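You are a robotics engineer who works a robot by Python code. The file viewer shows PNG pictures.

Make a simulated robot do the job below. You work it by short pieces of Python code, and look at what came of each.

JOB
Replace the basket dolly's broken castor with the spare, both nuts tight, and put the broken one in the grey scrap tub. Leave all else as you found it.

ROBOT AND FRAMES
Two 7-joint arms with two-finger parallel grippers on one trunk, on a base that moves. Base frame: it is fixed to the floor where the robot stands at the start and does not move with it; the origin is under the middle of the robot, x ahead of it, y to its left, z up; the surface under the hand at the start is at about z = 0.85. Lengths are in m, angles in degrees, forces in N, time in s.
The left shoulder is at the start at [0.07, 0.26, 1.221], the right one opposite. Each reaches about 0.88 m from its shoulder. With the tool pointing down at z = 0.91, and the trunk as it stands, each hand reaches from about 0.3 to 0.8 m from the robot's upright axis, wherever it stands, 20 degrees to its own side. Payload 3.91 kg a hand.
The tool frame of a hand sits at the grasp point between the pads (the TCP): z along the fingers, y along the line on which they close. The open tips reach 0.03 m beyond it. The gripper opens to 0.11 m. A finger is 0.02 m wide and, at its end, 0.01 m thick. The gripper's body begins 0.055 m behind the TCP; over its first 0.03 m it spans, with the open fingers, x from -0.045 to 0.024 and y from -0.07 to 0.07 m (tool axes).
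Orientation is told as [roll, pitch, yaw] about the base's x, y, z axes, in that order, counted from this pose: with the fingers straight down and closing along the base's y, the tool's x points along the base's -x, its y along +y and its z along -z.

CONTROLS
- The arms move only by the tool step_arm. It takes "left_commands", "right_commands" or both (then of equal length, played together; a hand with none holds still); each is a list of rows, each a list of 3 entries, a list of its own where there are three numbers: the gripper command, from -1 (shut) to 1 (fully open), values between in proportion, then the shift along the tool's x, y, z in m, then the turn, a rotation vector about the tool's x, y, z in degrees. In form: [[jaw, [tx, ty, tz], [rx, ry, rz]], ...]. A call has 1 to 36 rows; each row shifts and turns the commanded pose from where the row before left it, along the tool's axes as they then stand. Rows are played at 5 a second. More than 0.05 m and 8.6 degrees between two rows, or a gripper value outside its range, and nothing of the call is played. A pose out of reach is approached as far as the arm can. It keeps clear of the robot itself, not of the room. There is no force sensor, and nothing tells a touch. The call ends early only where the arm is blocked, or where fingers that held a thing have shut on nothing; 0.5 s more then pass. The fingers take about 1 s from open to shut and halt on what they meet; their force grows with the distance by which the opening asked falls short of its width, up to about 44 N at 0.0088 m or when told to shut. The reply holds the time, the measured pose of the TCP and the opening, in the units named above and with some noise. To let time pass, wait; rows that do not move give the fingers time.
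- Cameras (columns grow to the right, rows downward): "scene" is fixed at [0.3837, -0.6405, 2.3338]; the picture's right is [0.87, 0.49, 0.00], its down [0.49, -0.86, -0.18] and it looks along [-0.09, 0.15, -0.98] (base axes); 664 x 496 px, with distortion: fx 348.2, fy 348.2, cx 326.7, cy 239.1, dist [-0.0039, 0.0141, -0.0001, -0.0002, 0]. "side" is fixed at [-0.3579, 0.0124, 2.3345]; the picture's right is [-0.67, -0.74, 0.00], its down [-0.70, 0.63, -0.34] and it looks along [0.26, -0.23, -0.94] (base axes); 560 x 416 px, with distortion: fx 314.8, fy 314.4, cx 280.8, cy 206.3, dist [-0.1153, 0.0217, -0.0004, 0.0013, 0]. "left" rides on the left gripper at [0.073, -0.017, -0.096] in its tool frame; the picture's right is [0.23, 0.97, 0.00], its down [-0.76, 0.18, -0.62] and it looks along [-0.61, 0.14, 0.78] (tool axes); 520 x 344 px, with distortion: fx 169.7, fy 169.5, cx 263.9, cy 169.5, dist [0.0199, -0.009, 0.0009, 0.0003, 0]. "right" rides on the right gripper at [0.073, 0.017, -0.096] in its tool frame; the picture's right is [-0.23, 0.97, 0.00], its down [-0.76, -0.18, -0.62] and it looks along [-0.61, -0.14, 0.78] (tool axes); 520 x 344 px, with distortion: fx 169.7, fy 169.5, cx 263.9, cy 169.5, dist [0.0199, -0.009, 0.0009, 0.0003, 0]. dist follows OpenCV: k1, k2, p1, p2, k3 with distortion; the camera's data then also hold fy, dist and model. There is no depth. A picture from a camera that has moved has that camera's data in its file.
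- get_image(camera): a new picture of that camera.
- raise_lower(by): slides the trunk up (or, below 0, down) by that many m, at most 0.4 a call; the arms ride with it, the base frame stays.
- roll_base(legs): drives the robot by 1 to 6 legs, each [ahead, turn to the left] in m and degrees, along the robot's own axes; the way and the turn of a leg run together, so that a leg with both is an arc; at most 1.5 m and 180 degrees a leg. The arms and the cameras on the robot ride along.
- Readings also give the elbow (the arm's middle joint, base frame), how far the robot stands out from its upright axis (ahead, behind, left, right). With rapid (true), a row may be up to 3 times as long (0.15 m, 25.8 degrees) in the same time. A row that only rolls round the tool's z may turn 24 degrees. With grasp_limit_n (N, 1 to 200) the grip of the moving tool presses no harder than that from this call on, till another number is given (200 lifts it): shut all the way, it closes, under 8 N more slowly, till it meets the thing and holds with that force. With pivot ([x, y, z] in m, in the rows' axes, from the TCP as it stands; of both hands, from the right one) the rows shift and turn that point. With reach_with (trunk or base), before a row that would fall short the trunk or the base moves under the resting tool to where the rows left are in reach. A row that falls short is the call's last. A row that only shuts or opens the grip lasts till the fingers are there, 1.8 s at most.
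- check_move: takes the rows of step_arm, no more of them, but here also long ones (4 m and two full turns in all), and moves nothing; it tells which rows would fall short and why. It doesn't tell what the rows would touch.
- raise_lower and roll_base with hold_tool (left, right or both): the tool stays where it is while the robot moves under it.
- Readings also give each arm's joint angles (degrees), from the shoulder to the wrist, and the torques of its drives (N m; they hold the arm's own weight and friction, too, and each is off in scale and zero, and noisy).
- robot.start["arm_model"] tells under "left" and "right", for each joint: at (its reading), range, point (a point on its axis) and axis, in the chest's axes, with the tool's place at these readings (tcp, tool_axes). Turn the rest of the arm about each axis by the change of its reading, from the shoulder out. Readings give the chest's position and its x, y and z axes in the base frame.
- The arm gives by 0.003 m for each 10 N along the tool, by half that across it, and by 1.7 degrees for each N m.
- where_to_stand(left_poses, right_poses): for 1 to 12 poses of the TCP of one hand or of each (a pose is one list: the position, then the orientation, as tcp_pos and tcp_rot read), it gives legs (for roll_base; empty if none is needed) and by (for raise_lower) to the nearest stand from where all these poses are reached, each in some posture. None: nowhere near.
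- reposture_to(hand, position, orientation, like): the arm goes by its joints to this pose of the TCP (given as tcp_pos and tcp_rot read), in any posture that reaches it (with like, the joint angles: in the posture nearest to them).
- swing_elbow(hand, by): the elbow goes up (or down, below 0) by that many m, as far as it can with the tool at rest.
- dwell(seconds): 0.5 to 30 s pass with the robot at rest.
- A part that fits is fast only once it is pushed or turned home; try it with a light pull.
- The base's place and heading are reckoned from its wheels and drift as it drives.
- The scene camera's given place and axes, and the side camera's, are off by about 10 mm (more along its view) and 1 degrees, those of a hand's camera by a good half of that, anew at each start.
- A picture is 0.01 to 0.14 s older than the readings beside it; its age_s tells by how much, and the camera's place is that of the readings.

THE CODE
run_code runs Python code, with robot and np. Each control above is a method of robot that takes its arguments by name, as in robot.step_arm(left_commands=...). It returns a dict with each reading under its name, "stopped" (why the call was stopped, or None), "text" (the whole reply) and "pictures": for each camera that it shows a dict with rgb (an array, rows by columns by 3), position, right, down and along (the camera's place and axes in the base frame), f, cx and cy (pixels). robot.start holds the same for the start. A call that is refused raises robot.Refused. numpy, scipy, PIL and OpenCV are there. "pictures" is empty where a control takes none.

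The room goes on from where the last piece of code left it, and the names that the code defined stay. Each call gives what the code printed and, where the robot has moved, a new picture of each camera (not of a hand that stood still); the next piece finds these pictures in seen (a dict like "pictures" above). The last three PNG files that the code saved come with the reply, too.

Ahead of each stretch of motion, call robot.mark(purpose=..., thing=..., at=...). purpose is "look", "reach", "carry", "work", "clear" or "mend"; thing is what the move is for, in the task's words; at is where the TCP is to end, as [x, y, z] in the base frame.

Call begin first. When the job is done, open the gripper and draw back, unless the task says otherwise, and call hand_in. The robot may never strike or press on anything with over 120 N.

Request:
begin()

```text
The code runs in /workdir/runs/start0.
clock: 0.0
left_tcp_pos: [0.3664, 0.1227, 1.0721]
left_tcp_rot: [0.0, 0.1, 0.1]
left_opening: 0.11
left_joint angles: [110.0, 19.6, -86.3, 135.0, -83.6, 20.6, -152.8]
left_joint torques: [15.75, 0.75, 5.37, -2.73, -0.1, 0.24, -0.01]
left_elbow: [0.4144, 0.3568, 1.3484]
right_tcp_pos: [0.5337, -0.3413, 1.1222]
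right_tcp_rot: [0.1, 0.1, 0.0]
right_opening: 0.11
right_joint angles: [125.5, 38.7, -117.6, 95.6, -83.6, 26.5, 141.6]
right_joint torques: [20.44, -5.21, 6.36, -2.89, -0.04, -0.03, 0.07]
right_elbow: [0.3328, -0.4765, 1.3909]
trunk travel left (down, up): [-0.731, 0.209]
robot x, y, heading: [-0.0028, 0.0004, -0.0]
stands out: [0.588, 0.284, 0.427, 0.557]
chest position: [0.0005, -0.0001, 1.2212]
chest axes: [[1.0, 0.0, -0.0002], [0.0, 1.0, 0.0001], [0.0002, -0.0001, 1.0]]
at 0 s; pictures: scene, right, left, side
```

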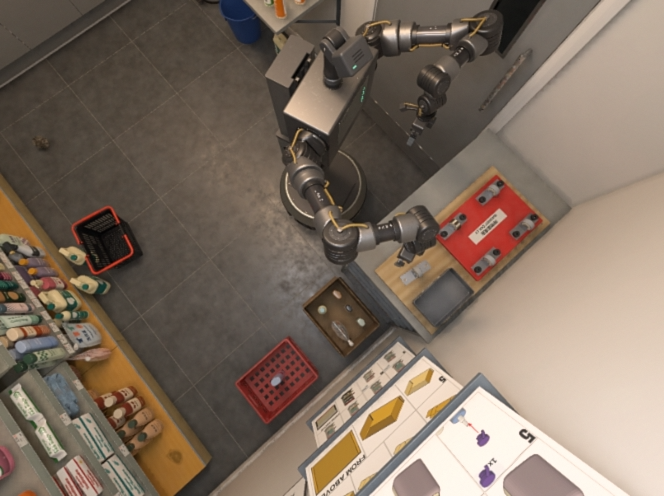

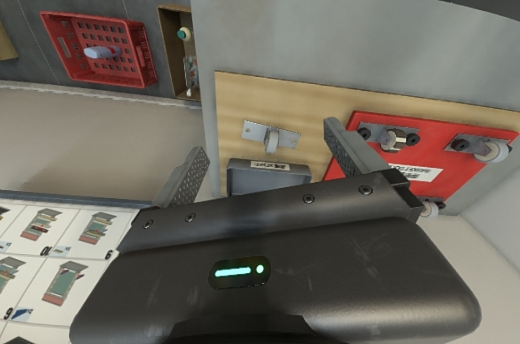

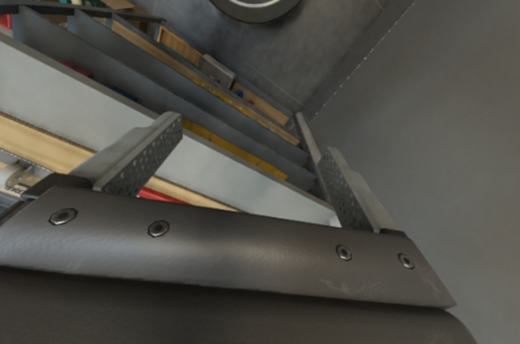

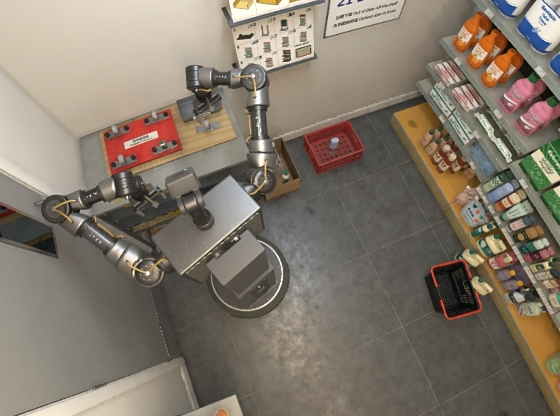

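```python
from PIL import Image
import cv2, json
P=robot.start['pictures']
print({k:v for k,v in robot.start.items() if k not in('pictures','text')})
for k,p in P.items(): print(k,{a:b for a,b in p.items() if a!='rgb'})
def crop(p,box,s,name):
    im=Image.fromarray(p['rgb']).crop(box); im=im.resize((int(im.width*s),int(im.height*s)),Image.BICUBIC); im.save(name)
crop(P['scene'],(370,150,570,350),5,'a.png')
crop(P['right'],(200,60,520,240),4,'b.png')
crop(P['side'],(80,80,260,210),6,'c.png')
```

```text
{'stopped': None, 'clock': 0.0, 'left_tcp_pos': [0.3664, 0.1227, 1.0721], 'left_tcp_rot': [0.0, 0.1, 0.1], 'left_opening': 0.11, 'left_joint angles': [110.0, 19.6, -86.3, 135.0, -83.6, 20.6, -152.8], 'left_joint torques': [15.75, 0.75, 5.37, -2.73, -0.1, 0.24, -0.01], 'left_elbow': [0.4144, 0.3568, 1.3484], 'right_tcp_pos': [0.5337, -0.3413, 1.1222], 'right_tcp_rot': [0.1, 0.1, 0.0], 'right_opening': 0.11, 'right_joint angles': [125.5, 38.7, -117.6, 95.6, -83.6, 26.5, 141.6], 'right_joint torques': [20.44, -5.21, 6.36, -2.89, -0.04, -0.03, 0.07], 'right_elbow': [0.3328, -0.4765, 1.3909], 'trunk travel left (down, up)': [-0.731, 0.209], 'robot x, y, heading': [-0.0028, 0.0004, -0.0], 'stands out': [0.588, 0.284, 0.427, 0.557], 'chest position': [0.0005, -0.0001, 1.2212], 'chest axes': [[1.0, 0.0, -0.0002], [0.0, 1.0, 0.0001], [0.0002, -0.0001, 1.0]], 'arm_model': {'left': {'at': [109.99, 19.58, -86.27, 134.99, -83.65, 20.63, -152.79], 'range': [[-66.0, 170.0], [-23.0, 147.0], [-147.0, 147.0], [2.0, 144.0], [-84.0, 84.0], [-115.0, 115.0], [-172.0, 172.0]], 'point': [[0.0698, 0.1879, 0.0001], [0.0698, 0.2603, 0.0001], [0.1703, 0.2983, 0.0366], [0.4138, 0.358, 0.1274], [0.3423, 0.1354, 0.1143], [0.3666, 0.1229, 0.0417], [0.3666, 0.1229, -0.0133]], 'axis': [[0.0, -1.0, 0.0001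], [-0.342, 0.0001, 0.9397], [-0.8853, -0.3352, -0.3222], [0.3618, -0.0614, -0.9302], [-0.8326, 0.4276, -0.352], [0.4568, 0.8895, 0.0], [0.0002, -0.0002, 1.0]], 'slides': [False, False, False, False, False, False, False], 'tcp': [0.3666, 0.123, -0.1483], 'tool_axes': [[-1.0, -0.0005, 0.0002], [-0.0005, 1.0, 0.0002], [-0.0002, 0.0002, -1.0]]}, 'right': {'at': [125.5, 38.72, -117.62, 95.56, -83.65, 26.47, 141.65], 'range': [[-66.0, 170.0], [-23.0, 147.0], [-147.0, 147.0], [2.0, 144.0], [-84.0, 84.0], [-115.0, 115.0], [-172.0, 172.0]], 'point': [[0.0698, -0.1877, 0.0001], [0.0698, -0.26, 0.0001], [0.1419, -0.331, 0.0516], [0.3324, -0.4753, 0.1699], [0.5063, -0.3188, 0.1607], [0.5334, -0.3403, 0.0913], [0.5334, -0.3403, 0.0363]], 'axis': [[0.0, -1.0, 0.0001], [0.5809, -0.0001, -0.814], [0.635, -0.6255, 0.4532], [-0.2786, 0.3618, 0.8897], [0.7019, -0.5556, 0.4457], [0.6207, 0.784, -0.0001], [-0.0001, -0.0001, -1.0]], 'slides': [False, False, False, False, False, False, False], 'tcp': [0.5334, -0.3403, -0.0987], 'tool_axes': [[-1.0, 0.0003, 0.0001], [0.0003, 1.0, -0.0001], [-0.0001, -0.0001, -1.0]]}}}
scene {'position': array([ 0.3837, -0.6405,  2.3338]), 'right': array([0.87  , 0.4931, 0.    ]), 'down': array([ 0.4853, -0.8561, -0.1779]), 'along': array([-0.0877,  0.1548, -0.9841]), 'f': 348.2, 'cx': 326.7, 'cy': 239.1, 'fy': 348.2, 'dist': array([-0.0039,  0.0141, -0.0001, -0.0002,  0.    ]), 'model': 'radial', 'age_s': 0.132}
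right {'position': array([ 0.461 , -0.3239,  1.2179]), 'right': array([2.260e-01, 9.741e-01, 7.000e-04]), 'down': array([ 0.762 , -0.1773,  0.6227]), 'along': array([ 0.6068, -0.1403, -0.7824]), 'f': 169.7, 'cx': 263.9, 'cy': 169.5, 'fy': 169.5, 'dist': array([ 0.0199, -0.009 ,  0.0009,  0.0003,  0.    ]), 'model': 'radial', 'age_s': 0.126}
left {'position': array([0.2936, 0.1047, 1.1689]), 'right': array([-0.2289,  0.9734,  0.0011]), 'down': array([0.7629, 0.1788, 0.6214]), 'along': array([ 0.6047,  0.1431, -0.7835]), 'f': 169.7, 'cx': 263.9, 'cy': 169.5, 'fy': 169.5, 'dist': array([ 0.0199, -0.009 ,  0.0009,  0.0003,  0.    ]), 'model': 'radial', 'age_s': 0.111}
side {'position': array([-0.3579,  0.0124,  2.3345]), 'right': array([-0.6715, -0.741 ,  0.    ]), 'down': array([-0.6957,  0.6305, -0.3443]), 'along': array([ 0.2551, -0.2312, -0.9389]), 'f': 314.8, 'cx': 280.8, 'cy': 206.3, 'fy': 314.4, 'dist': array([-0.1153,  0.0217, -0.0004,  0.0013,  0.    ]), 'model': 'radial', 'age_s': 0.111}
at 0 s; pictures: a.png, b.png, c.png
```

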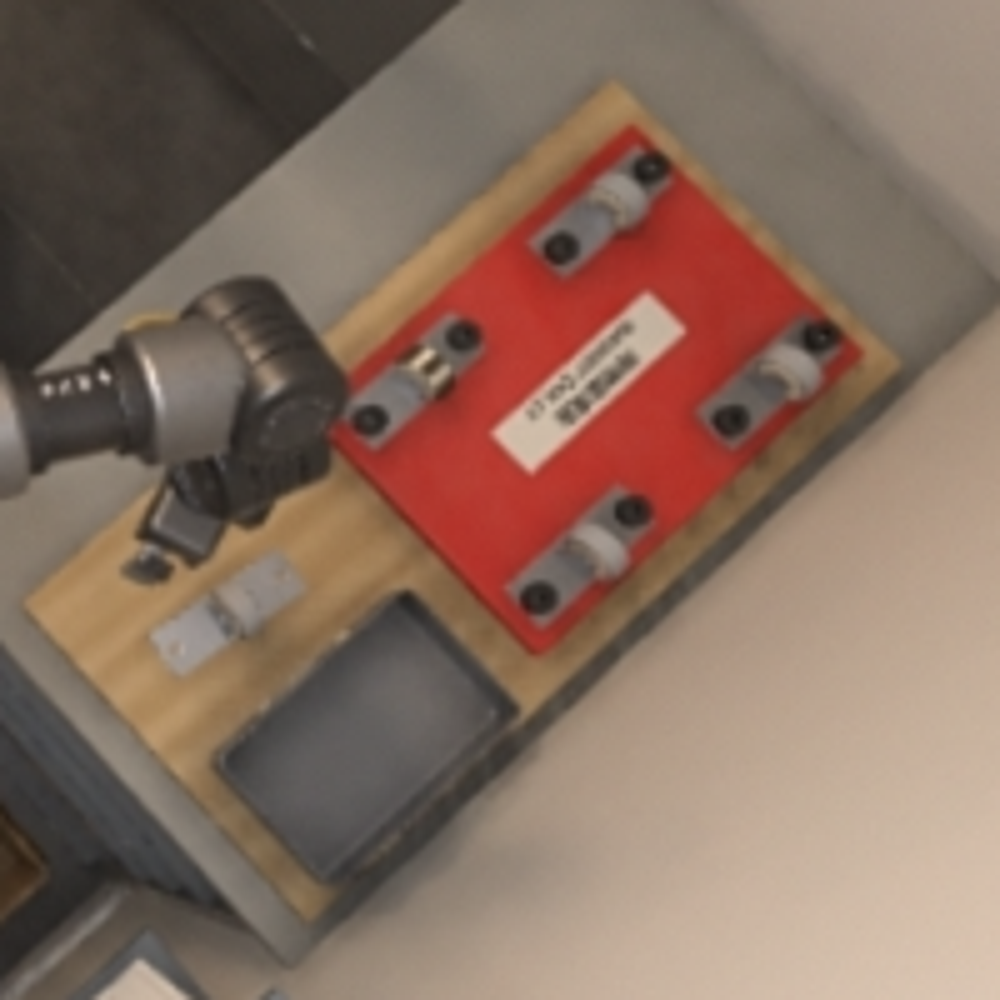

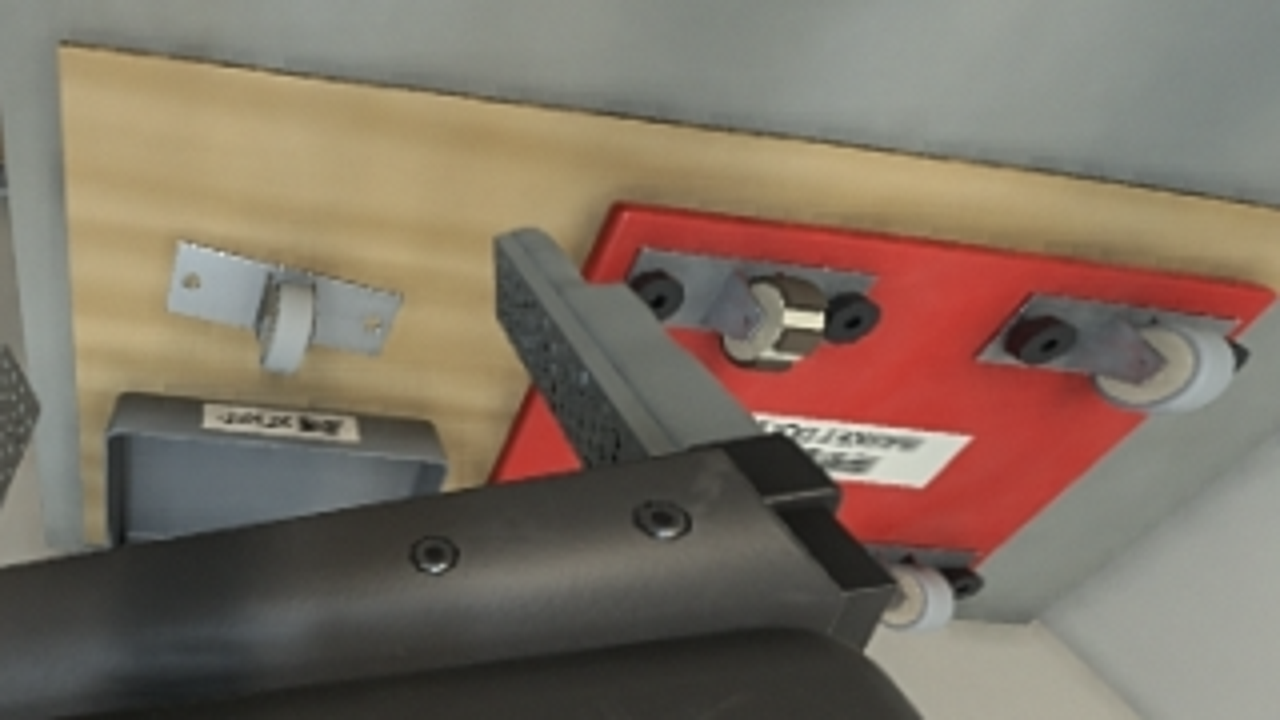

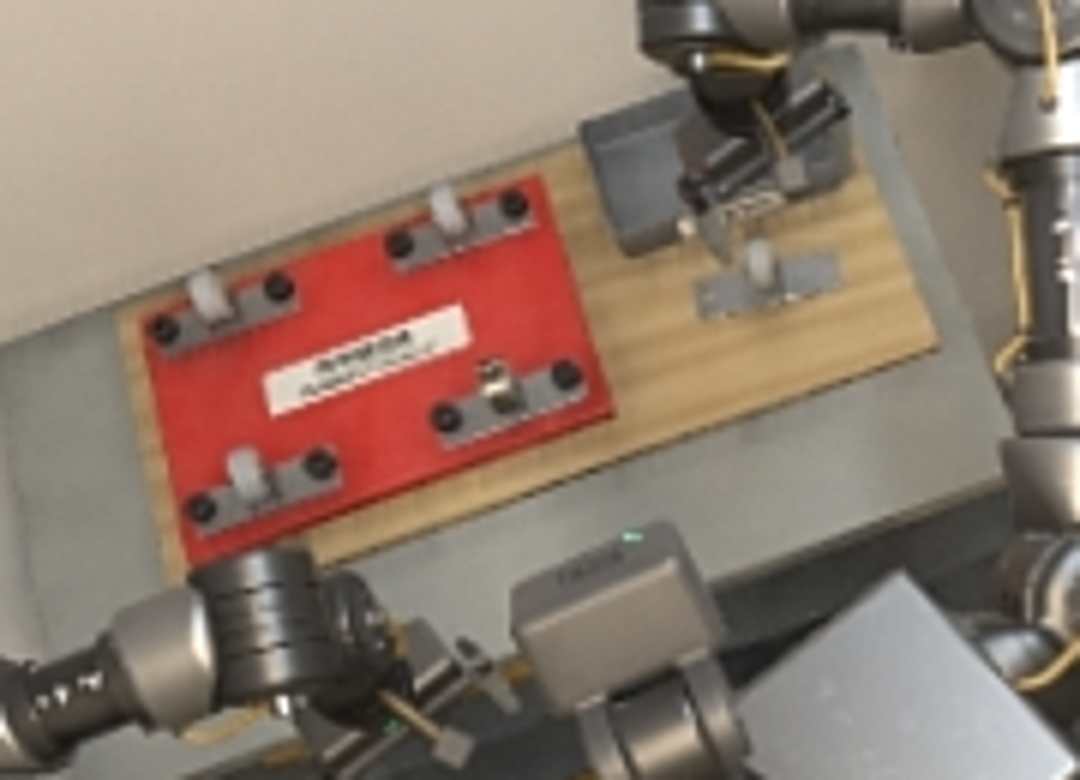

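```python
from scipy.spatial.transform import Rotation as Rot
def Kd(p): return np.array([[p['f'],0,p['cx']],[0,p.get('fy',p['f']),p['cy']],[0,0,1.]]),np.array(p.get('dist',np.zeros(5)),float)
def Rc(p): return np.array([p['right'],p['down'],p['along']],float)
def ray(p,uv):
    K,d=Kd(p); n=cv2.undistortPoints(np.array([[uv]],float),K,d)[0,0]
    r=Rc(p).T@np.array([n[0],n[1],1]); return np.array(p['position'],float),r/np.linalg.norm(r)
def onz(p,uv,z):
    o,r=ray(p,uv); return o+r*(z-o[2])/r[2]
def proj(p,X):
    K,d=Kd(p); X=np.atleast_2d(np.array(X,float)); c=(X-p['position'])@Rc(p).T
    return cv2.projectPoints(c,np.zeros(3),np.zeros(3),K,d)[0][:,0]
def tri(obs):
    A=np.zeros((3,3));b=np.zeros(3)
    for p,uv in obs:
        o,r=ray(p,uv);M=np.eye(3)-np.outer(r,r);A+=M;b+=M@o
    X=np.linalg.solve(A,b); return X,[np.round(proj(p,X)[0]-uv,1) for p,uv in obs]
np.set_printoptions(precision=4,suppress=True,linewidth=150)
A=lambda u,v:(P['scene'],(370+u/5-.5,150+v/5-.5))
B=lambda u,v:(P['right'],(200+u/4-.5,60+v/4-.5))
C=lambda u,v:(P['side'],(80+u/6-.5,80+v/6-.5))
pts={'nutR':[A(369,420),B(657,294),C(566,376)],'nutL':[A(463,337),B(852,319),C(445,416)],
'n3':[A(561,247),B(1048,343),C(320,463)],
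'holeR':[A(176,650),B(192,281)],'holeL':[A(281,574),B(373,325),C(711,298)],
'board0':[A(24,602),B(60,44),C(938,347)],'dolly0':[B(617,205),C(612,412)],'dolly1':[A(636,124),B(1275,288)],
'spwheel':[A(240,606),B(290,328),C(761,258)],'brk':[A(430,370),B(795,318),C(491,378)],
'tub0':[A(216,765),B(108,430)],'tub1':[A(412,590),B(447,460),C(625,252)]}
for k,o in pts.items():
    print(k,*tri(o)); print('     ',[onz(p,uv,0.87)[:2] for p,uv in o])
for c in ['scene','right','side']:
    ims=[robot.get_image(camera=c)['pictures'][c]['rgb'].astype(float) for i in range(6)]
    P[c]=dict(P[c]);P[c]['rgb']=np.mean(ims,0).round().astype(np.uint8)
crop(P['right'],(340,105,440,170),12,'a.png')
crop(P['right'],(225,105,325,200),10,'b.png')
crop(P['right'],(430,115,520,180),12,'c.png')
```

```text
nutR [ 0.6673 -0.1601  0.911 ] [array([-0.5,  0.7]), array([2.9, 5.2]), array([1.3, 1.6])]
      [array([ 0.676 , -0.1426]), array([ 0.6797, -0.1464]), array([ 0.71  , -0.1656])]
nutL [ 0.7085 -0.0563  0.9067] [array([0. , 1.2]), array([3.8, 5.1]), array([1.6, 2.1])]
      [array([ 0.7145, -0.0367]), array([ 0.7213, -0.0372]), array([ 0.7529, -0.0587])]
n3 [0.7496 0.0553 0.9035] [array([0.2, 1.8]), array([5. , 4.4]), array([1.4, 2.2])]
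      [array([0.7539, 0.0784]), array([0.7641, 0.0784]), array([0.7929, 0.0547])]
holeR [ 0.6223 -0.3979  0.8548] [array([-0.6,  0.1]), array([0.9, 0.8])]
      [array([ 0.622 , -0.3988]), array([ 0.6133, -0.3962])]
holeL [ 0.6609 -0.3051  0.8941] [array([-1. , -0.2]), array([0. , 4.8]), array([0.3, 1.2])]
      [array([ 0.6699, -0.2983]), array([ 0.6632, -0.3023]), array([ 0.6857, -0.3141])]
board0 [ 0.4915 -0.4258  0.881 ] [array([ 0.2, -0.4]), array([-3.9,  2.2]), array([-0.6,  1. ])]
      [array([ 0.4923, -0.426 ]), array([ 0.4909, -0.421 ]), array([ 0.5005, -0.4355])]
dolly0 [ 0.6245 -0.1753  0.8889] [array([2.4, 4.6]), array([1.7, 1.1])]
      [array([ 0.6226, -0.1727]), array([ 0.6493, -0.1751])]
dolly1 [0.7716 0.2267 0.8457] [array([0.2, 0.4]), array([ 1. , -0.6])]
      [array([0.7637, 0.2137]), array([0.7526, 0.1895])]
spwheel [ 0.6355 -0.3516  0.9308] [array([-1.1, -0.7]), array([-1.9,  7.3]), array([0.1, 2. ])]
      [array([ 0.652 , -0.3395]), array([ 0.6543, -0.3493]), array([ 0.6893, -0.375 ])]
brk [ 0.6878 -0.1055  0.9342] [array([-0.5,  0.7]), array([3.1, 8.5]), array([1.8, 2.6])]
      [array([ 0.7024, -0.0772]), array([ 0.7133, -0.0687]), array([ 0.7569, -0.1128])]
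tub0 [ 0.6893 -0.4698  0.8884] [array([-0.3,  0.1]), array([0.4, 0.3])]
      [array([ 0.6943, -0.4667]), array([ 0.7008, -0.4787])]
tub1 [ 0.7583 -0.2712  0.9004] [array([-2. ,  0.9]), array([0.4, 2.9]), array([-0.8,  1. ])]
      [array([ 0.772, -0.256]), array([ 0.7762, -0.2666]), array([ 0.7839, -0.2846])]
at 0 s; pictures: a.png, b.png, c.png
```

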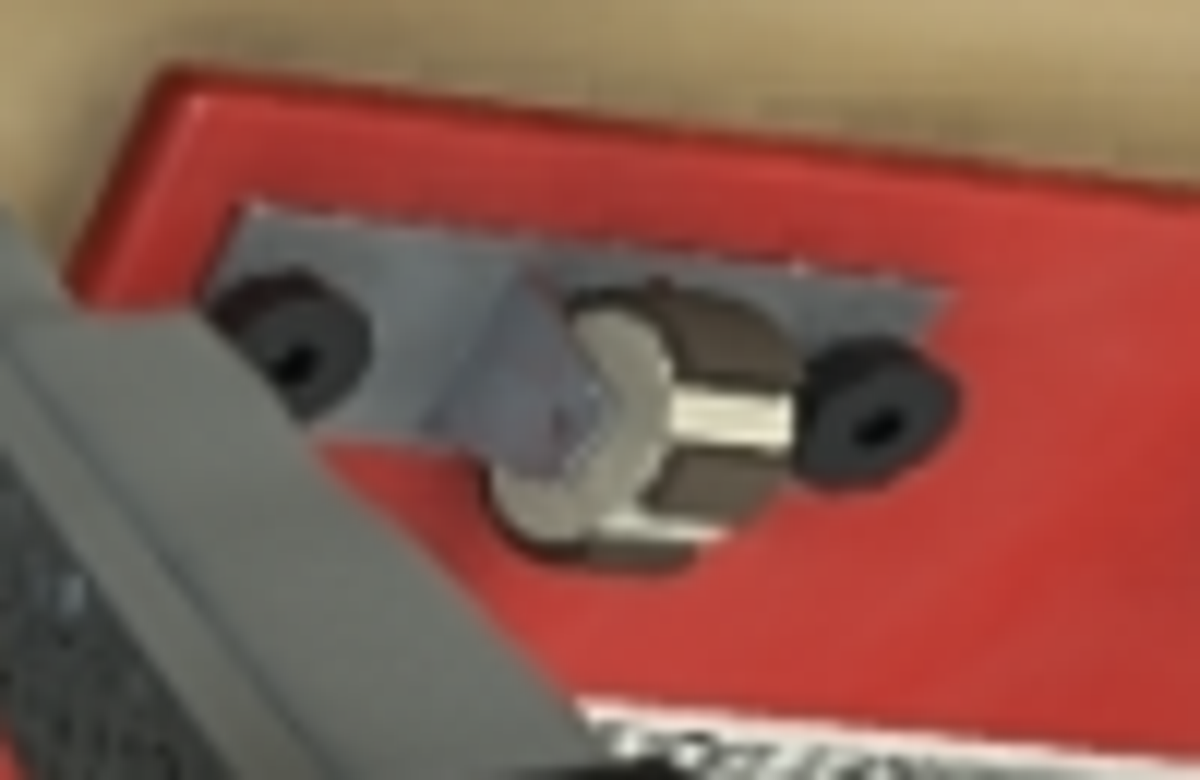

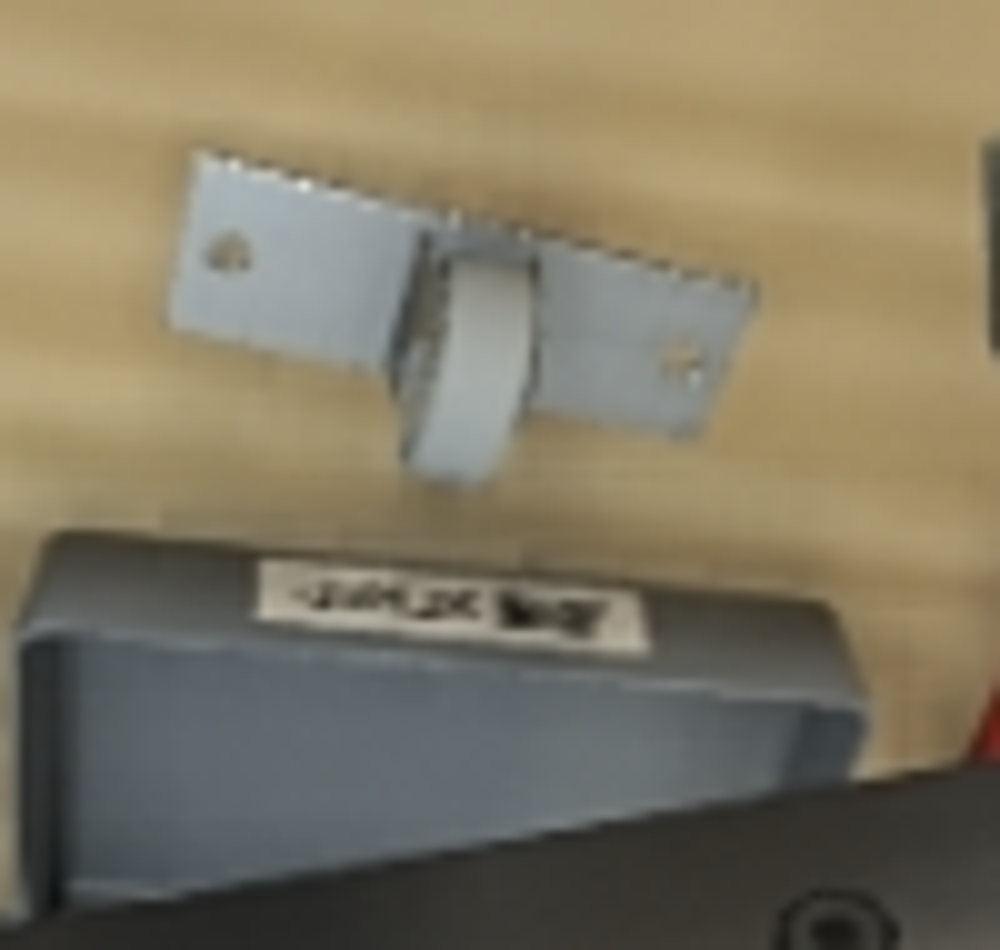

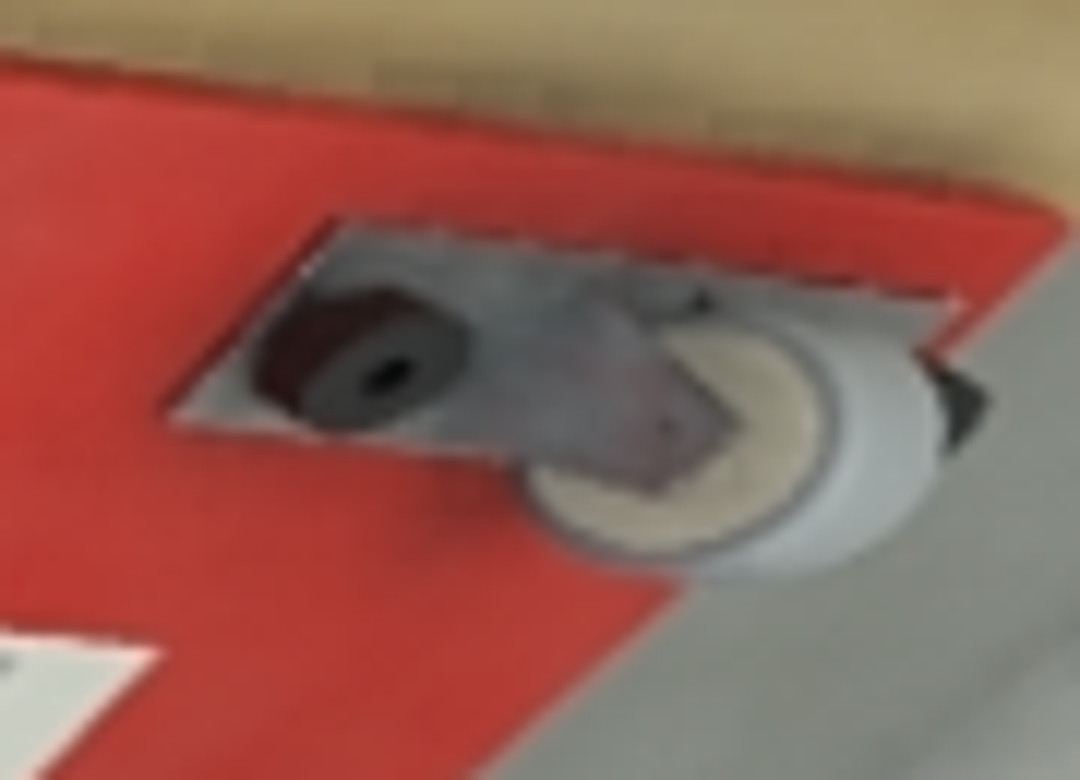

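```python
R0=np.diag([-1.,1,-1])
def Rof(rpy): return Rot.from_euler('xyz',rpy,degrees=True).as_matrix()@R0
def rows_between(p0,Ra,p1,Rb,jaw):
    return [jaw,(Ra.T@(np.array(p1)-p0)).tolist(),Rot.from_matrix(Ra.T@Rb).as_rotvec(degrees=True).tolist()]
S=robot.start
p0=np.array(S['right_tcp_pos']);Ra=Rof(S['right_tcp_rot'])
for tgt in ([0.668,-0.155,0.91],[0.708,-0.05,0.91]):
    r=[rows_between(p0,Ra,tgt,Rof([0,0,0]),0)]
    print(robot.check_move(right_commands=r)['text'])
    print(robot.check_move(right_commands=r+[[0,[0,0,0],[0,0,-20]]]*18)['text'])
    print(robot.check_move(right_commands=r+[[0,[0,0,0],[0,0,10]]]*8)['text'])
print(robot.where_to_stand(right_poses=[[0.668,-0.155,0.91,0,0,-20],[0.708,-0.05,0.91,0,0,-20],[0.64,-0.35,0.91,0,0,-20],[0.79,-0.39,0.93,0,0,-20]]))
for uv in [(342,268),(490,130),(428,342),(570,208)]: print(onz(P['scene'],uv,0.85))
crop(P['right'],(120,100,440,240),4,'a.png')
crop(P['left'],(20,90,460,260),3,'b.png')
crop(P['scene'],(385,60,465,160),9,'c.png')
g=robot.get_image(camera='right');print(g.keys(),g['text'])
```

```text
every row is in reach
right hand would fall short: row 18, 19 (row 18: joint 3, 7 at its end (1 is at the shoulder); short by 0.002 m and 8.0 degrees; another posture of the arm reaches the last pose; with reach_with the robot looks for a place from which the rows are in reach)
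right hand would fall short: row 7, 8, 9 (row 7: joint 5, 7 at its end (1 is at the shoulder); short by 0.002 m and 6.0 degrees; another posture of the arm reaches the last pose; with reach_with the robot looks for a place from which the rows are in reach)
right hand would fall short: row 1 (row 1: joint 3 at its end (1 is at the shoulder); short by 0.043 m and 0.0 degrees; another posture of the arm reaches the last pose; with reach_with the robot looks for a place from which the rows are in reach)
right hand would fall short: row 1, 2, 3, 4, 5, 6, 7, 8, 9, 10, 11, 12, 13, 14, 15, 16, 17, 18, 19 (row 1: joint 3 at its end (1 is at the shoulder); short by 0.043 m and 0.0 degrees; another posture of the arm reaches the last pose; with reach_with the robot looks for a place from which the rows are in reach)
right hand would fall short: row 1, 2, 3, 4, 5, 6, 7, 8, 9 (row 1: joint 3 at its end (1 is at the shoulder); short by 0.043 m and 0.0 degrees; another posture of the arm reaches the last pose; with reach_with the robot looks for a place from which the rows are in reach)
{'stopped': None, 'text': 'legs: [[0.0, -45.0], [0.1061, 0.0], [0.0, 75.0]]\nby: 0.0', 'legs': [[0.0, -45.0], [0.1061, 0.0], [0.0, 75.0]], 'by': 0.0, 'pictures': {}}
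[ 0.3701 -0.4839  0.85  ]
[0.6527 0.4052 0.85  ]
[ 0.826  -0.5758  0.85  ]
[1.1135 0.2411 0.85  ]
dict_keys(['stopped', 'text', 'taken', 'pictures']) taken
at 0 s; pictures: scene, side, a.png, b.png, c.png
```

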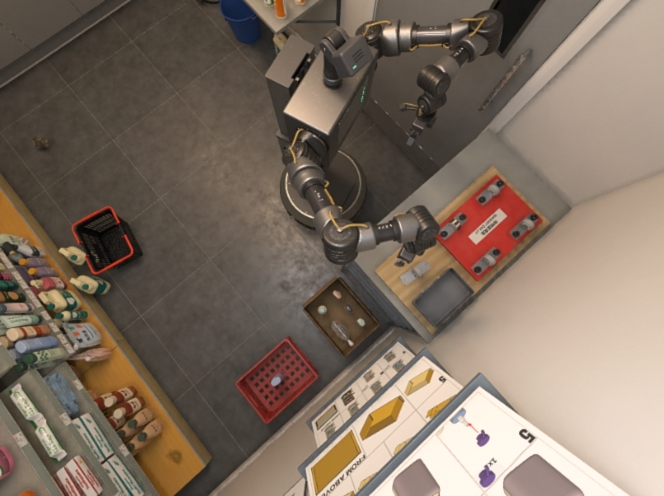

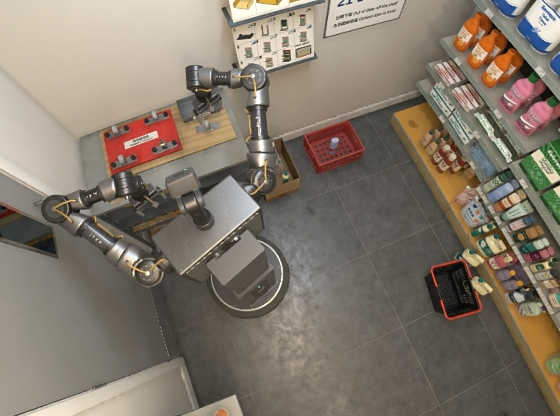

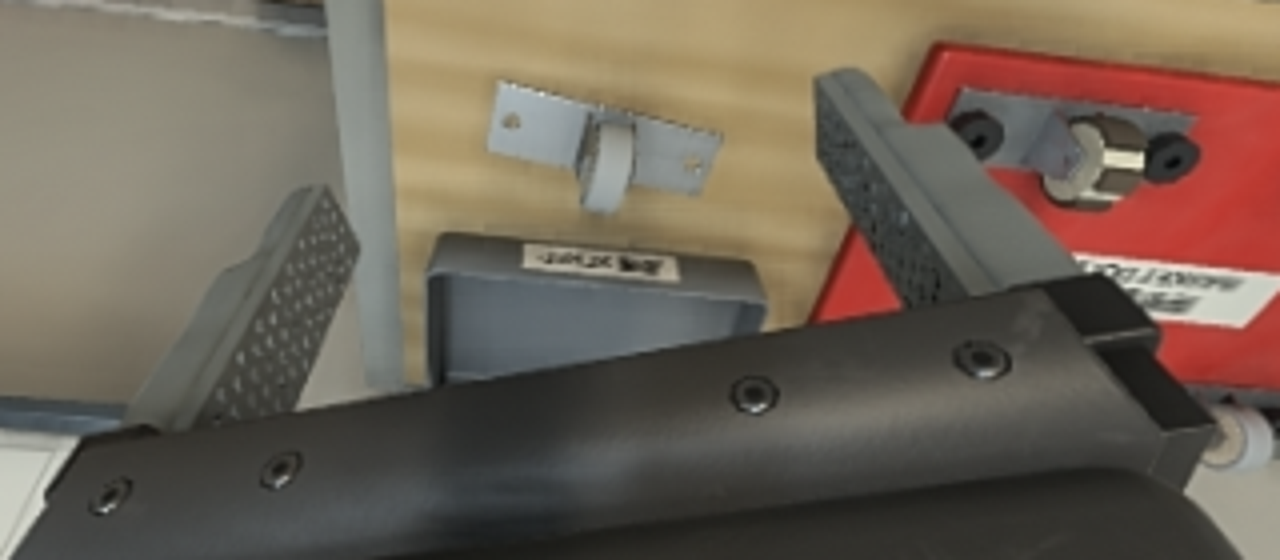

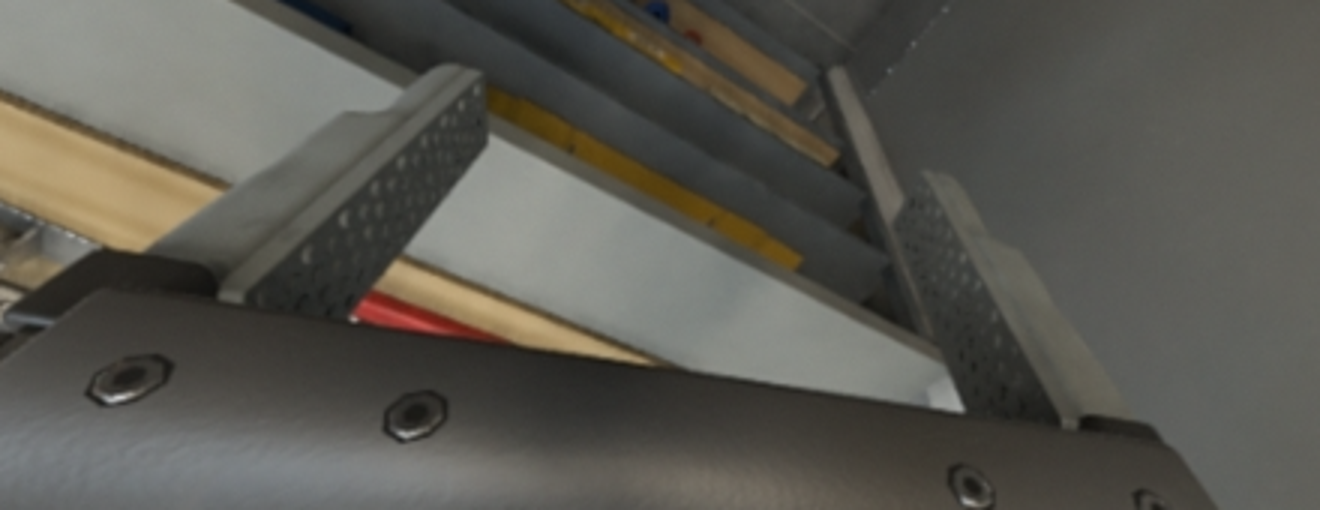

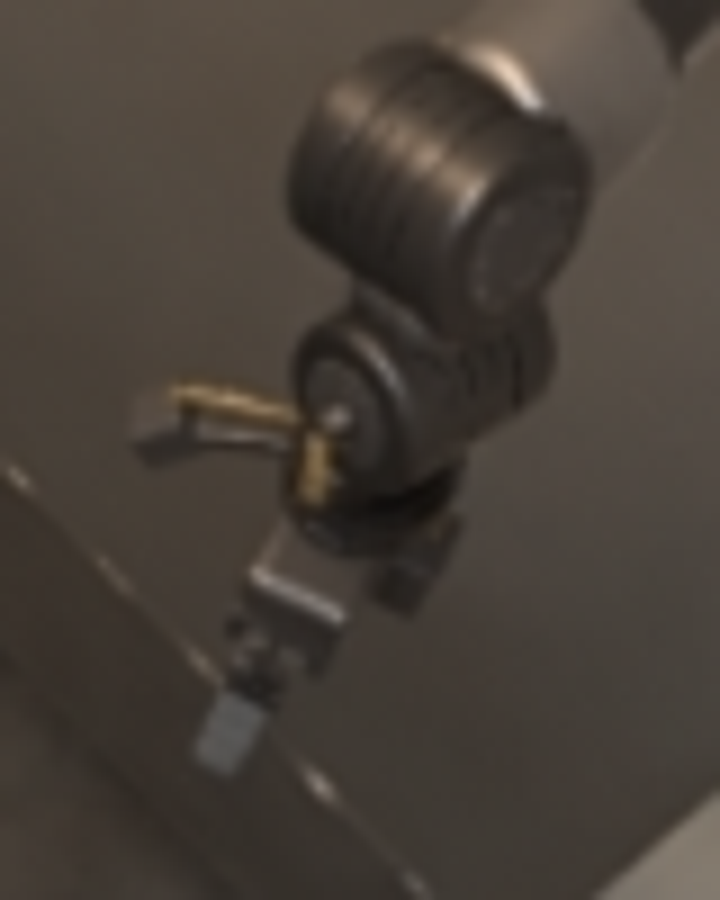

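```python
from scipy.optimize import least_squares, minimize
AM=S['arm_model']
def fk(q,side='right'):
    m=AM[side];R=np.eye(3);t=np.zeros(3);pts=[]
    for i in range(7):
        a=np.array(m['axis'][i]);a/=np.linalg.norm(a);p=np.array(m['point'][i])
        pts.append(R@p+t)
        Ri=Rot.from_rotvec(a*np.radians(q[i]-m['at'][i])).as_matrix()
        t=R@(p-Ri@p)+t;R=R@Ri
    return R@np.array(m['tcp'])+t,R@np.array(m['tool_axes']).T,pts
rng_=np.array(AM['right']['range'])
def maxreach(y,z,q0):
    cons={'type':'eq','fun':lambda q:np.r_[fk(q*100)[0][1]-y,fk(q*100)[0][2]-z,fk(q*100)[1][:2,2]]}
    r=minimize(lambda q:-fk(q*100)[0][0],np.array(q0)/100,bounds=(rng_+[1,-1])/100,constraints=cons,method='SLSQP')
    return -r.fun,(r.x*100).round(0)
for z in (-0.45,-0.38,-0.31,-0.24,-0.17,-0.1):
    print(z,maxreach(-0.05,z,AM['right']['at']),maxreach(-0.39,z,AM['right']['at'])[0])
print('wall floor line')
for p,uv in [(P['scene'],(374,101)),(P['scene'],(438,165)),(P['side'],(152,296)),(P['side'],(170,358)),(P['left'],(305,115)),(P['left'],(414,2))]: print(onz(p,uv,0))
crop(P['scene'],(330,0,600,240),4,'a.png')
crop(P['side'],(0,130,300,380),4,'b.png')
crop(P['left'],(0,0,440,200),3,'c.png')
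```

```text
-0.45 (np.float64(0.6413472862594549), array([  76.,  -18., -146.,   20.,  -52.,   40.,  142.])) 0.6715703254506102
-0.38 (np.float64(0.6630686553567294), array([  84.,  -18., -146.,   23.,  -55.,   45.,  142.])) 0.6888840058577383
-0.31 (np.float64(0.6754593517390896), array([  92.,  -18., -146.,   26.,  -58.,   50.,  142.])) 0.6968012248760732
-0.24 (np.float64(0.6789398413750848), array([ 100.,  -18., -146.,   30.,  -61.,   55.,  142.])) 0.6956859593848382
-0.17 (np.float64(0.6734757755705083), array([ 108.,  -17., -146.,   34.,  -64.,   59.,  142.])) 0.6854882524843622
-0.1 (np.float64(0.6585698703218046), array([ 116.,  -17., -146.,   39.,  -66.,   64.,  142.])) 0.6656067611455235
wall floor line
[-0.0301  0.7938  0.    ]
[0.5988 0.5797 0.    ]
[0.3914 0.6123 0.    ]
[-0.0399  0.7672  0.    ]
[0.656  0.4864 0.    ]
[0.0027 0.7944 0.    ]
at 0 s; pictures: a.png, b.png, c.png
```

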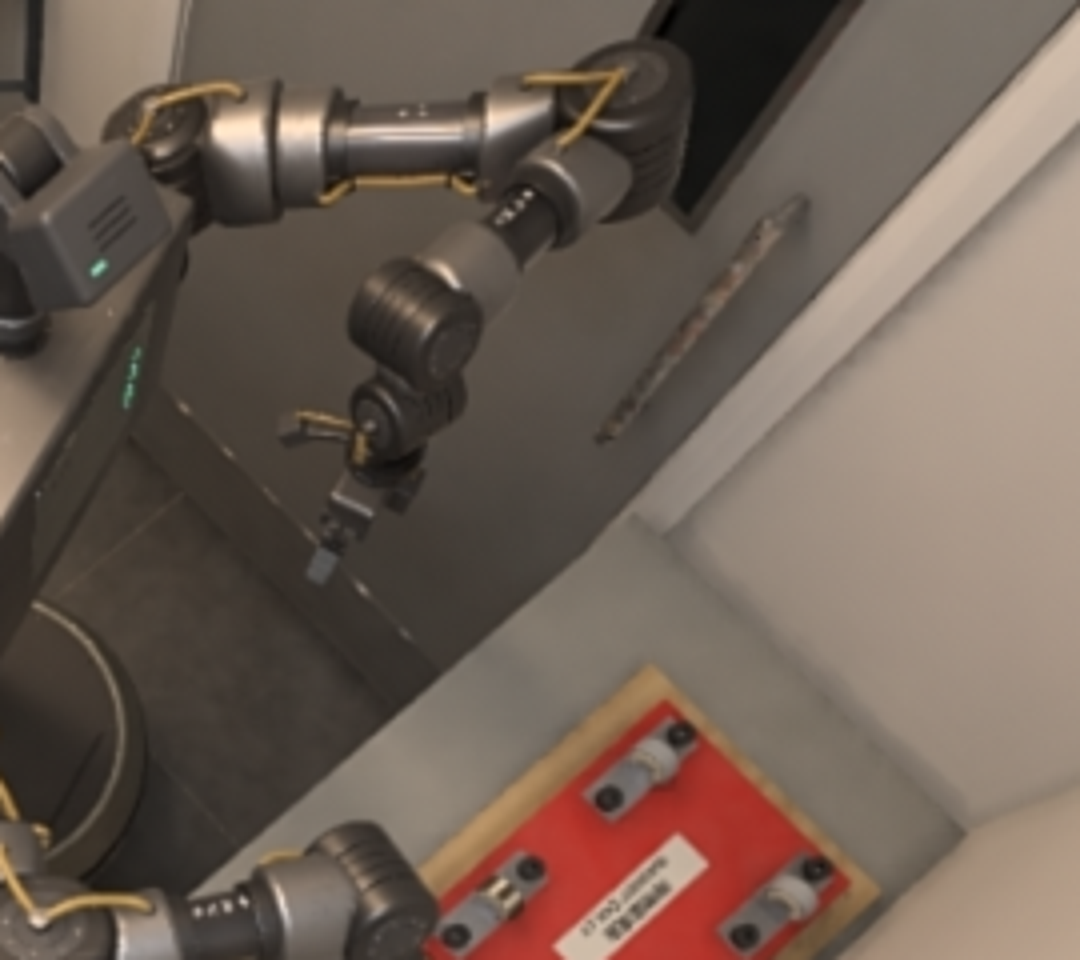

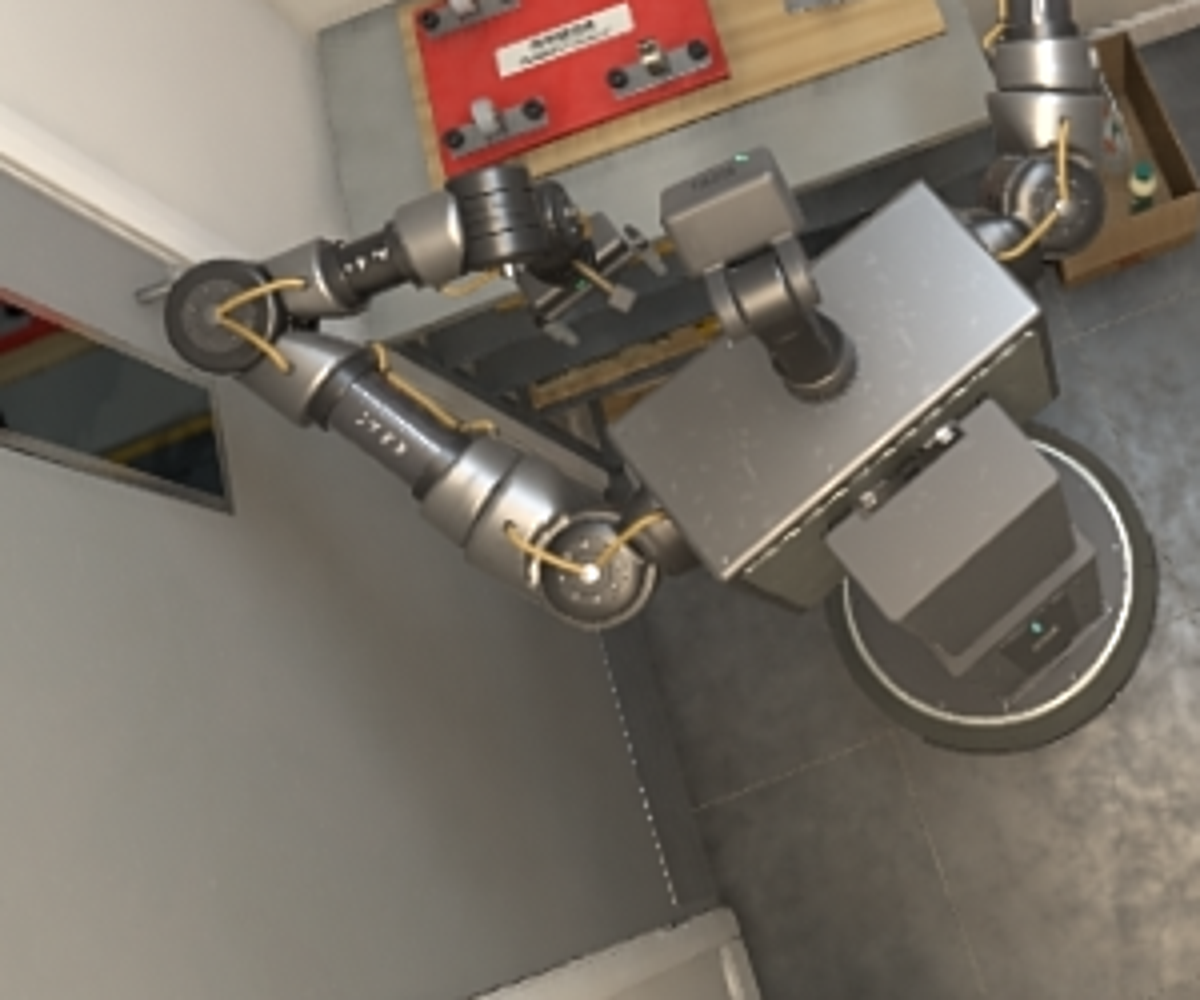

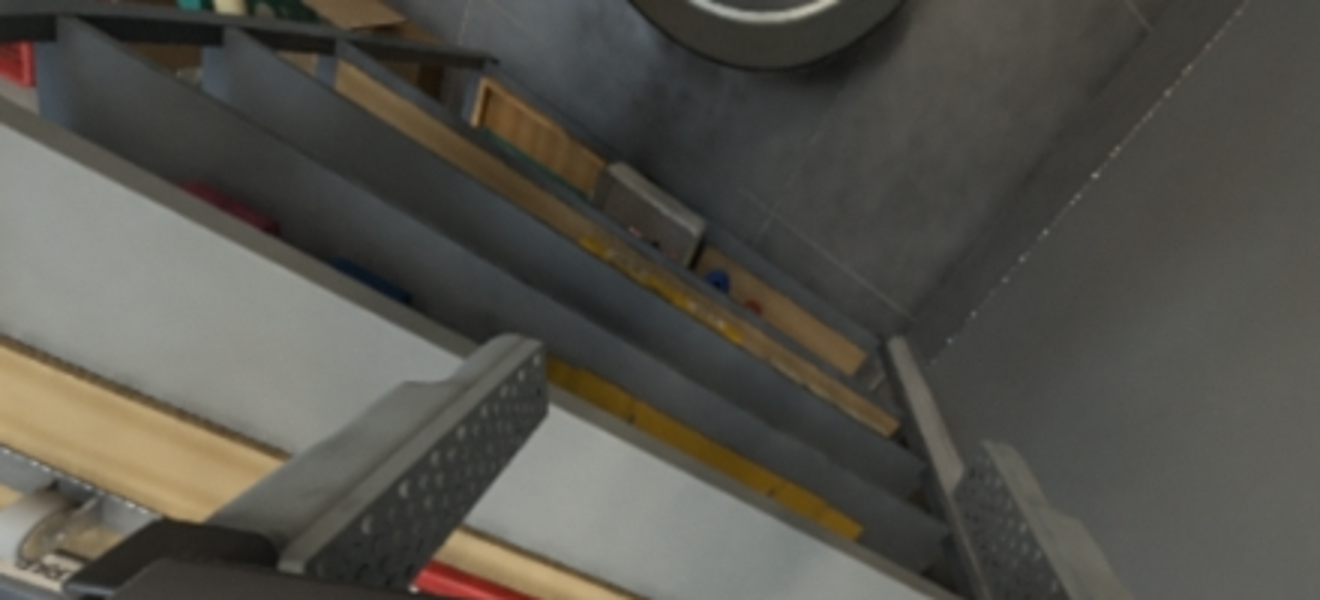

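```python
n=np.array([0.335,0.942,0])
for nm,o in {'win':[(P['scene'],(502.5,57.5)),(P['side'],(55,225.5))],'handle':[(P['scene'],(529,51)),(P['side'],(34.5,203.5))],
 'corner':[(P['scene'],(571,207)),(P['side'],(79,138))],'elbowtop':[(P['scene'],(487,17)),(P['side'],(54,208.5))],
 'front':[(P['scene'],(488,128)),(P['side'],(93,215))]}.items():
    X,e=tri(o);print(nm,X,e,X@n)
print([onz(P['scene'],A(*uv)[1],0.89) for uv in [(216,765),(412,590),(520,712),(320,882)]])
print([onz(P['scene'],A(*uv)[1],0.86) for uv in [(24,602),(612,78),(903,362),(308,920)]])
def after(leg,pt):
    d,th=leg[0],np.radians(leg[1]); b=np.array([d*np.sinc(th/np.pi),d*(1-np.cos(th))/th if th else 0,0])
    return b+Rot.from_euler('z',th).apply(pt)
for leg in [(0,0),(0.11,0),(0.12,-3),(0.13,-4),(0.14,-6)]:
    e=after(leg,[0.4144,0.3568,1.35]);s=after(leg,[0.07,-0.26,1.22])
    print(leg,e,e@n,np.linalg.norm((s-[.708,-.05,0])[:2]),np.linalg.norm((s-[.775,-.39,0])[:2]))
```

```text
win [0.5128 0.4658 1.1752] [array([ 0.6, -0.4]), array([0.7, 0.1])] 0.6105560983769586
handle [0.574  0.447  1.2728] [array([ 2.7, -1.8]), array([2.5, 0.5])] 0.6133974422118488
corner [1.0955 0.223  0.896 ] [array([ 0.9, -0.3]), array([0.6, 0.2])] 0.5770885736022321
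elbowtop [0.3893 0.346  1.4109] [array([ 1.5, -1.1]), array([1.5, 0.3])] 0.4563466824760727
front [0.6376 0.3905 0.8838] [array([ 1. , -0.5]), array([1. , 0.2])] 0.5814159807894088
[array([ 0.69  , -0.4691,  0.89  ]), array([ 0.7667, -0.2612,  0.89  ]), array([ 0.8876, -0.3079,  0.89  ]), array([ 0.8053, -0.5105,  0.89  ])]
[array([ 0.4931, -0.4246,  0.86  ]), array([0.7295, 0.2484, 0.86  ]), array([1.0581, 0.1351, 0.86  ]), array([ 0.819 , -0.5398,  0.86  ])]
(0, 0) [0.4144 0.3568 1.35  ] 0.4749296 0.6716725392629952 0.7168856254661549
(0.11, 0) [0.5244 0.3568 1.35  ] 0.5117796 0.5682288271462476 0.6090361237233798
(0.12, -3) [0.5525 0.3315 1.35  ] 0.49732715243034786 0.5741223296923069 0.6113725110330416
(0.13, -4) [0.5682 0.3225 1.35  ] 0.4941217831150971 0.570068028041414 0.6056662836352285
(0.14, -6) [0.5892 0.3042 1.35  ] 0.48393314649752195 0.5712343230799162 0.604210182278943
at 0 s; pictures: none, as the robot has not moved
```

```python
nb=np.array([0.953,-0.303,0])
d=[onz(P['left'],uv,z)@nb for uv,z in [((497/3,62/3),0),((895/3,340/3),0),((622/3,163/3),0.12)]]
print(d, onz(P['left'],(745/3,70/3),0.05))
LOG=[]   # (tag, picture, readings)
if min(d)>0.46:
    robot.mark(purpose='reach',thing="nuts of the broken castor",at=[0.708,-0.05,0.91])
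    r=robot.roll_base(legs=[[0.14,-9]]);print(r['text']);last=r
```

```text
[np.float64(0.460837245531282), np.float64(0.49222897799648413), np.float64(0.46465400028511905)] [0.2703 0.0207 0.05  ]
clock: 1.5
left_tcp_pos: [0.5177, 0.056, 1.0733]
left_tcp_rot: [0.0, -0.1, -8.9]
left_opening: 0.11
left_joint angles: [110.0, 19.5, -86.3, 134.9, -83.7, 20.7, -152.8]
left_joint torques: [15.64, 1.49, 5.71, -2.38, -0.04, 0.13, -0.03]
left_elbow: [0.6031, 0.2782, 1.3472]
right_tcp_pos: [0.6101, -0.4267, 1.1248]
right_tcp_rot: [-0.1, 0.0, -8.9]
right_opening: 0.11
right_joint angles: [125.5, 38.7, -117.6, 95.5, -83.7, 26.5, 141.5]
right_joint torques: [19.89, -4.68, 6.23, -2.89, 0.07, -0.14, 0.12]
right_elbow: [0.3904, -0.5332, 1.3917]
trunk travel left (down, up): [-0.731, 0.209]
robot x, y, heading: [0.1361, -0.0042, -8.9]
stands out: [0.585, 0.284, 0.427, 0.556]
chest position: [0.1362, -0.0087, 1.2195]
chest axes: [[0.9879, -0.1551, 0.0027], [0.1551, 0.9879, -0.0009], [-0.0025, 0.0014, 1.0]]
at 1 s; pictures: scene, right, left, side
```

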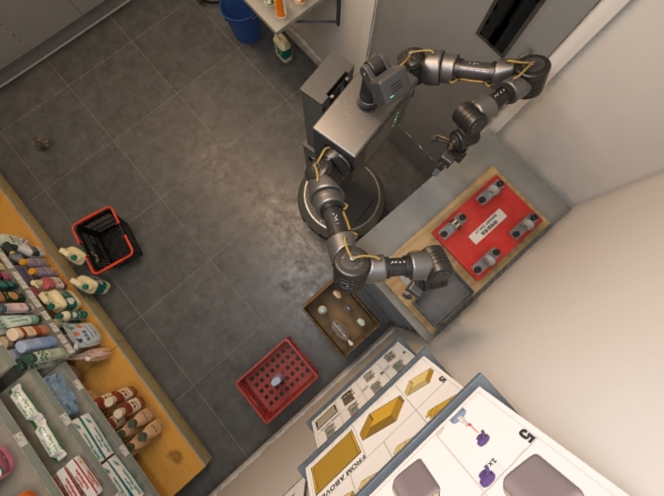

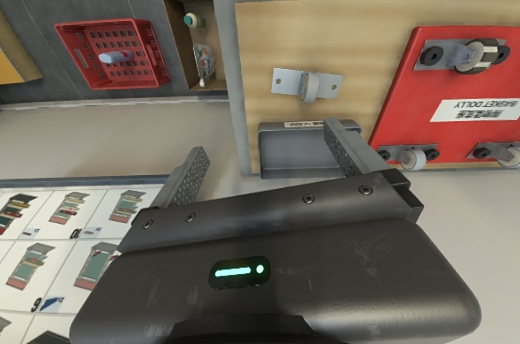

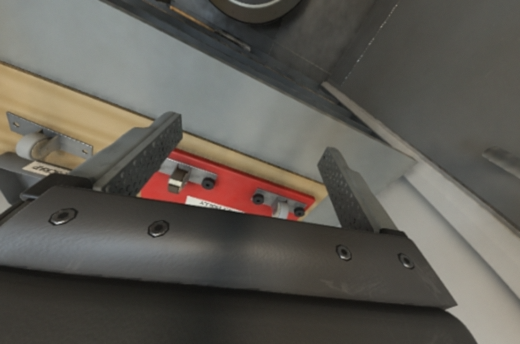

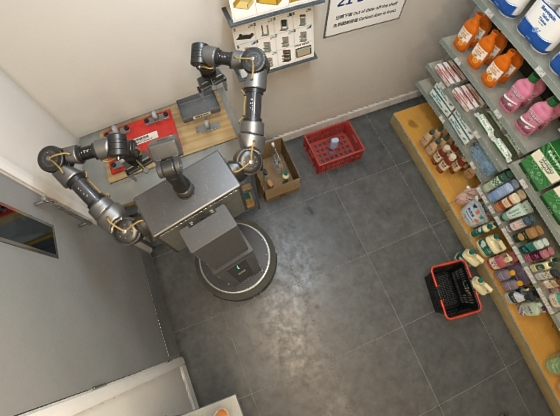

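```python
def ortho(M):
    U,_,Vt=np.linalg.svd(M);return U@Vt
# nominal mount from start data
def mount(side):
    p=S['pictures'][side];R=Rof(S[side+'_tcp_rot']);t=np.array(S[side+'_tcp_pos'])
    return R.T@(p['position']-t), R.T@ortho(Rc(p).T)
print(mount('right'))
p=last['pictures']['right'];R=Rof(last['right_tcp_rot']);print(R.T@(p['position']-last['right_tcp_pos']),R.T@Rc(p).T)
V={}
def snap(tag,cam='right',n=8):
    ps=[robot.get_image(camera=cam)['pictures'][cam] for i in range(n)]
    p=dict(ps[0]);p['rgb']=np.mean([q['rgb'].astype(float) for q in ps],0).round().astype(np.uint8)
    p['position']=np.mean([q['position'] for q in ps],0);p['sd']=np.std([q['position'] for q in ps],0)
    M=ortho(np.mean([Rc(q) for q in ps],0));p['right'],p['down'],p['along']=M
    V[tag]=p;return p
p=snap('v1');print(p['position'],p['sd'])
snap('l1','left');snap('s1','scene');snap('d1','side')
p0=np.array(last['right_tcp_pos']);Ra=Rof(last['right_tcp_rot'])
for tgt in ([0.668,-0.155,0.91],[0.708,-0.05,0.91],[0.775,-0.385,0.93],[0.63,-0.35,0.91]):
    r=[rows_between(p0,Ra,tgt,Rof([0,0,-19]),0)]
    print(tgt,robot.check_move(right_commands=r)['text'])
    print(robot.check_move(right_commands=r+[[0,[0,0,0],[0,0,-10]]]*35)['text'])
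    print(robot.check_move(right_commands=r+[[0,[0,0,0],[0,0,5]]]*12)['text'])
crop(p,(250,40,370,130),9,'a.png');crop(p,(400,15,520,95),9,'b.png')
```

```text
(array([ 0.0729,  0.0176, -0.0955]), array([[-0.2261, -0.761 , -0.6081],
       [ 0.9741, -0.1762, -0.1416],
       [ 0.0006, -0.6244,  0.7811]]))
Traceback (most recent call last):
  File "code7", line 9, in <module>
    p=last['pictures']['right'];R=Rof(last['right_tcp_rot']);print(R.T@(p['position']-last['right_tcp_pos']),R.T@Rc(p).T)
      ~~~~~~~~~~~~~~~~^^^^^^^^^
KeyError: 'right'
at 1 s; pictures: none, as the robot has not moved
```

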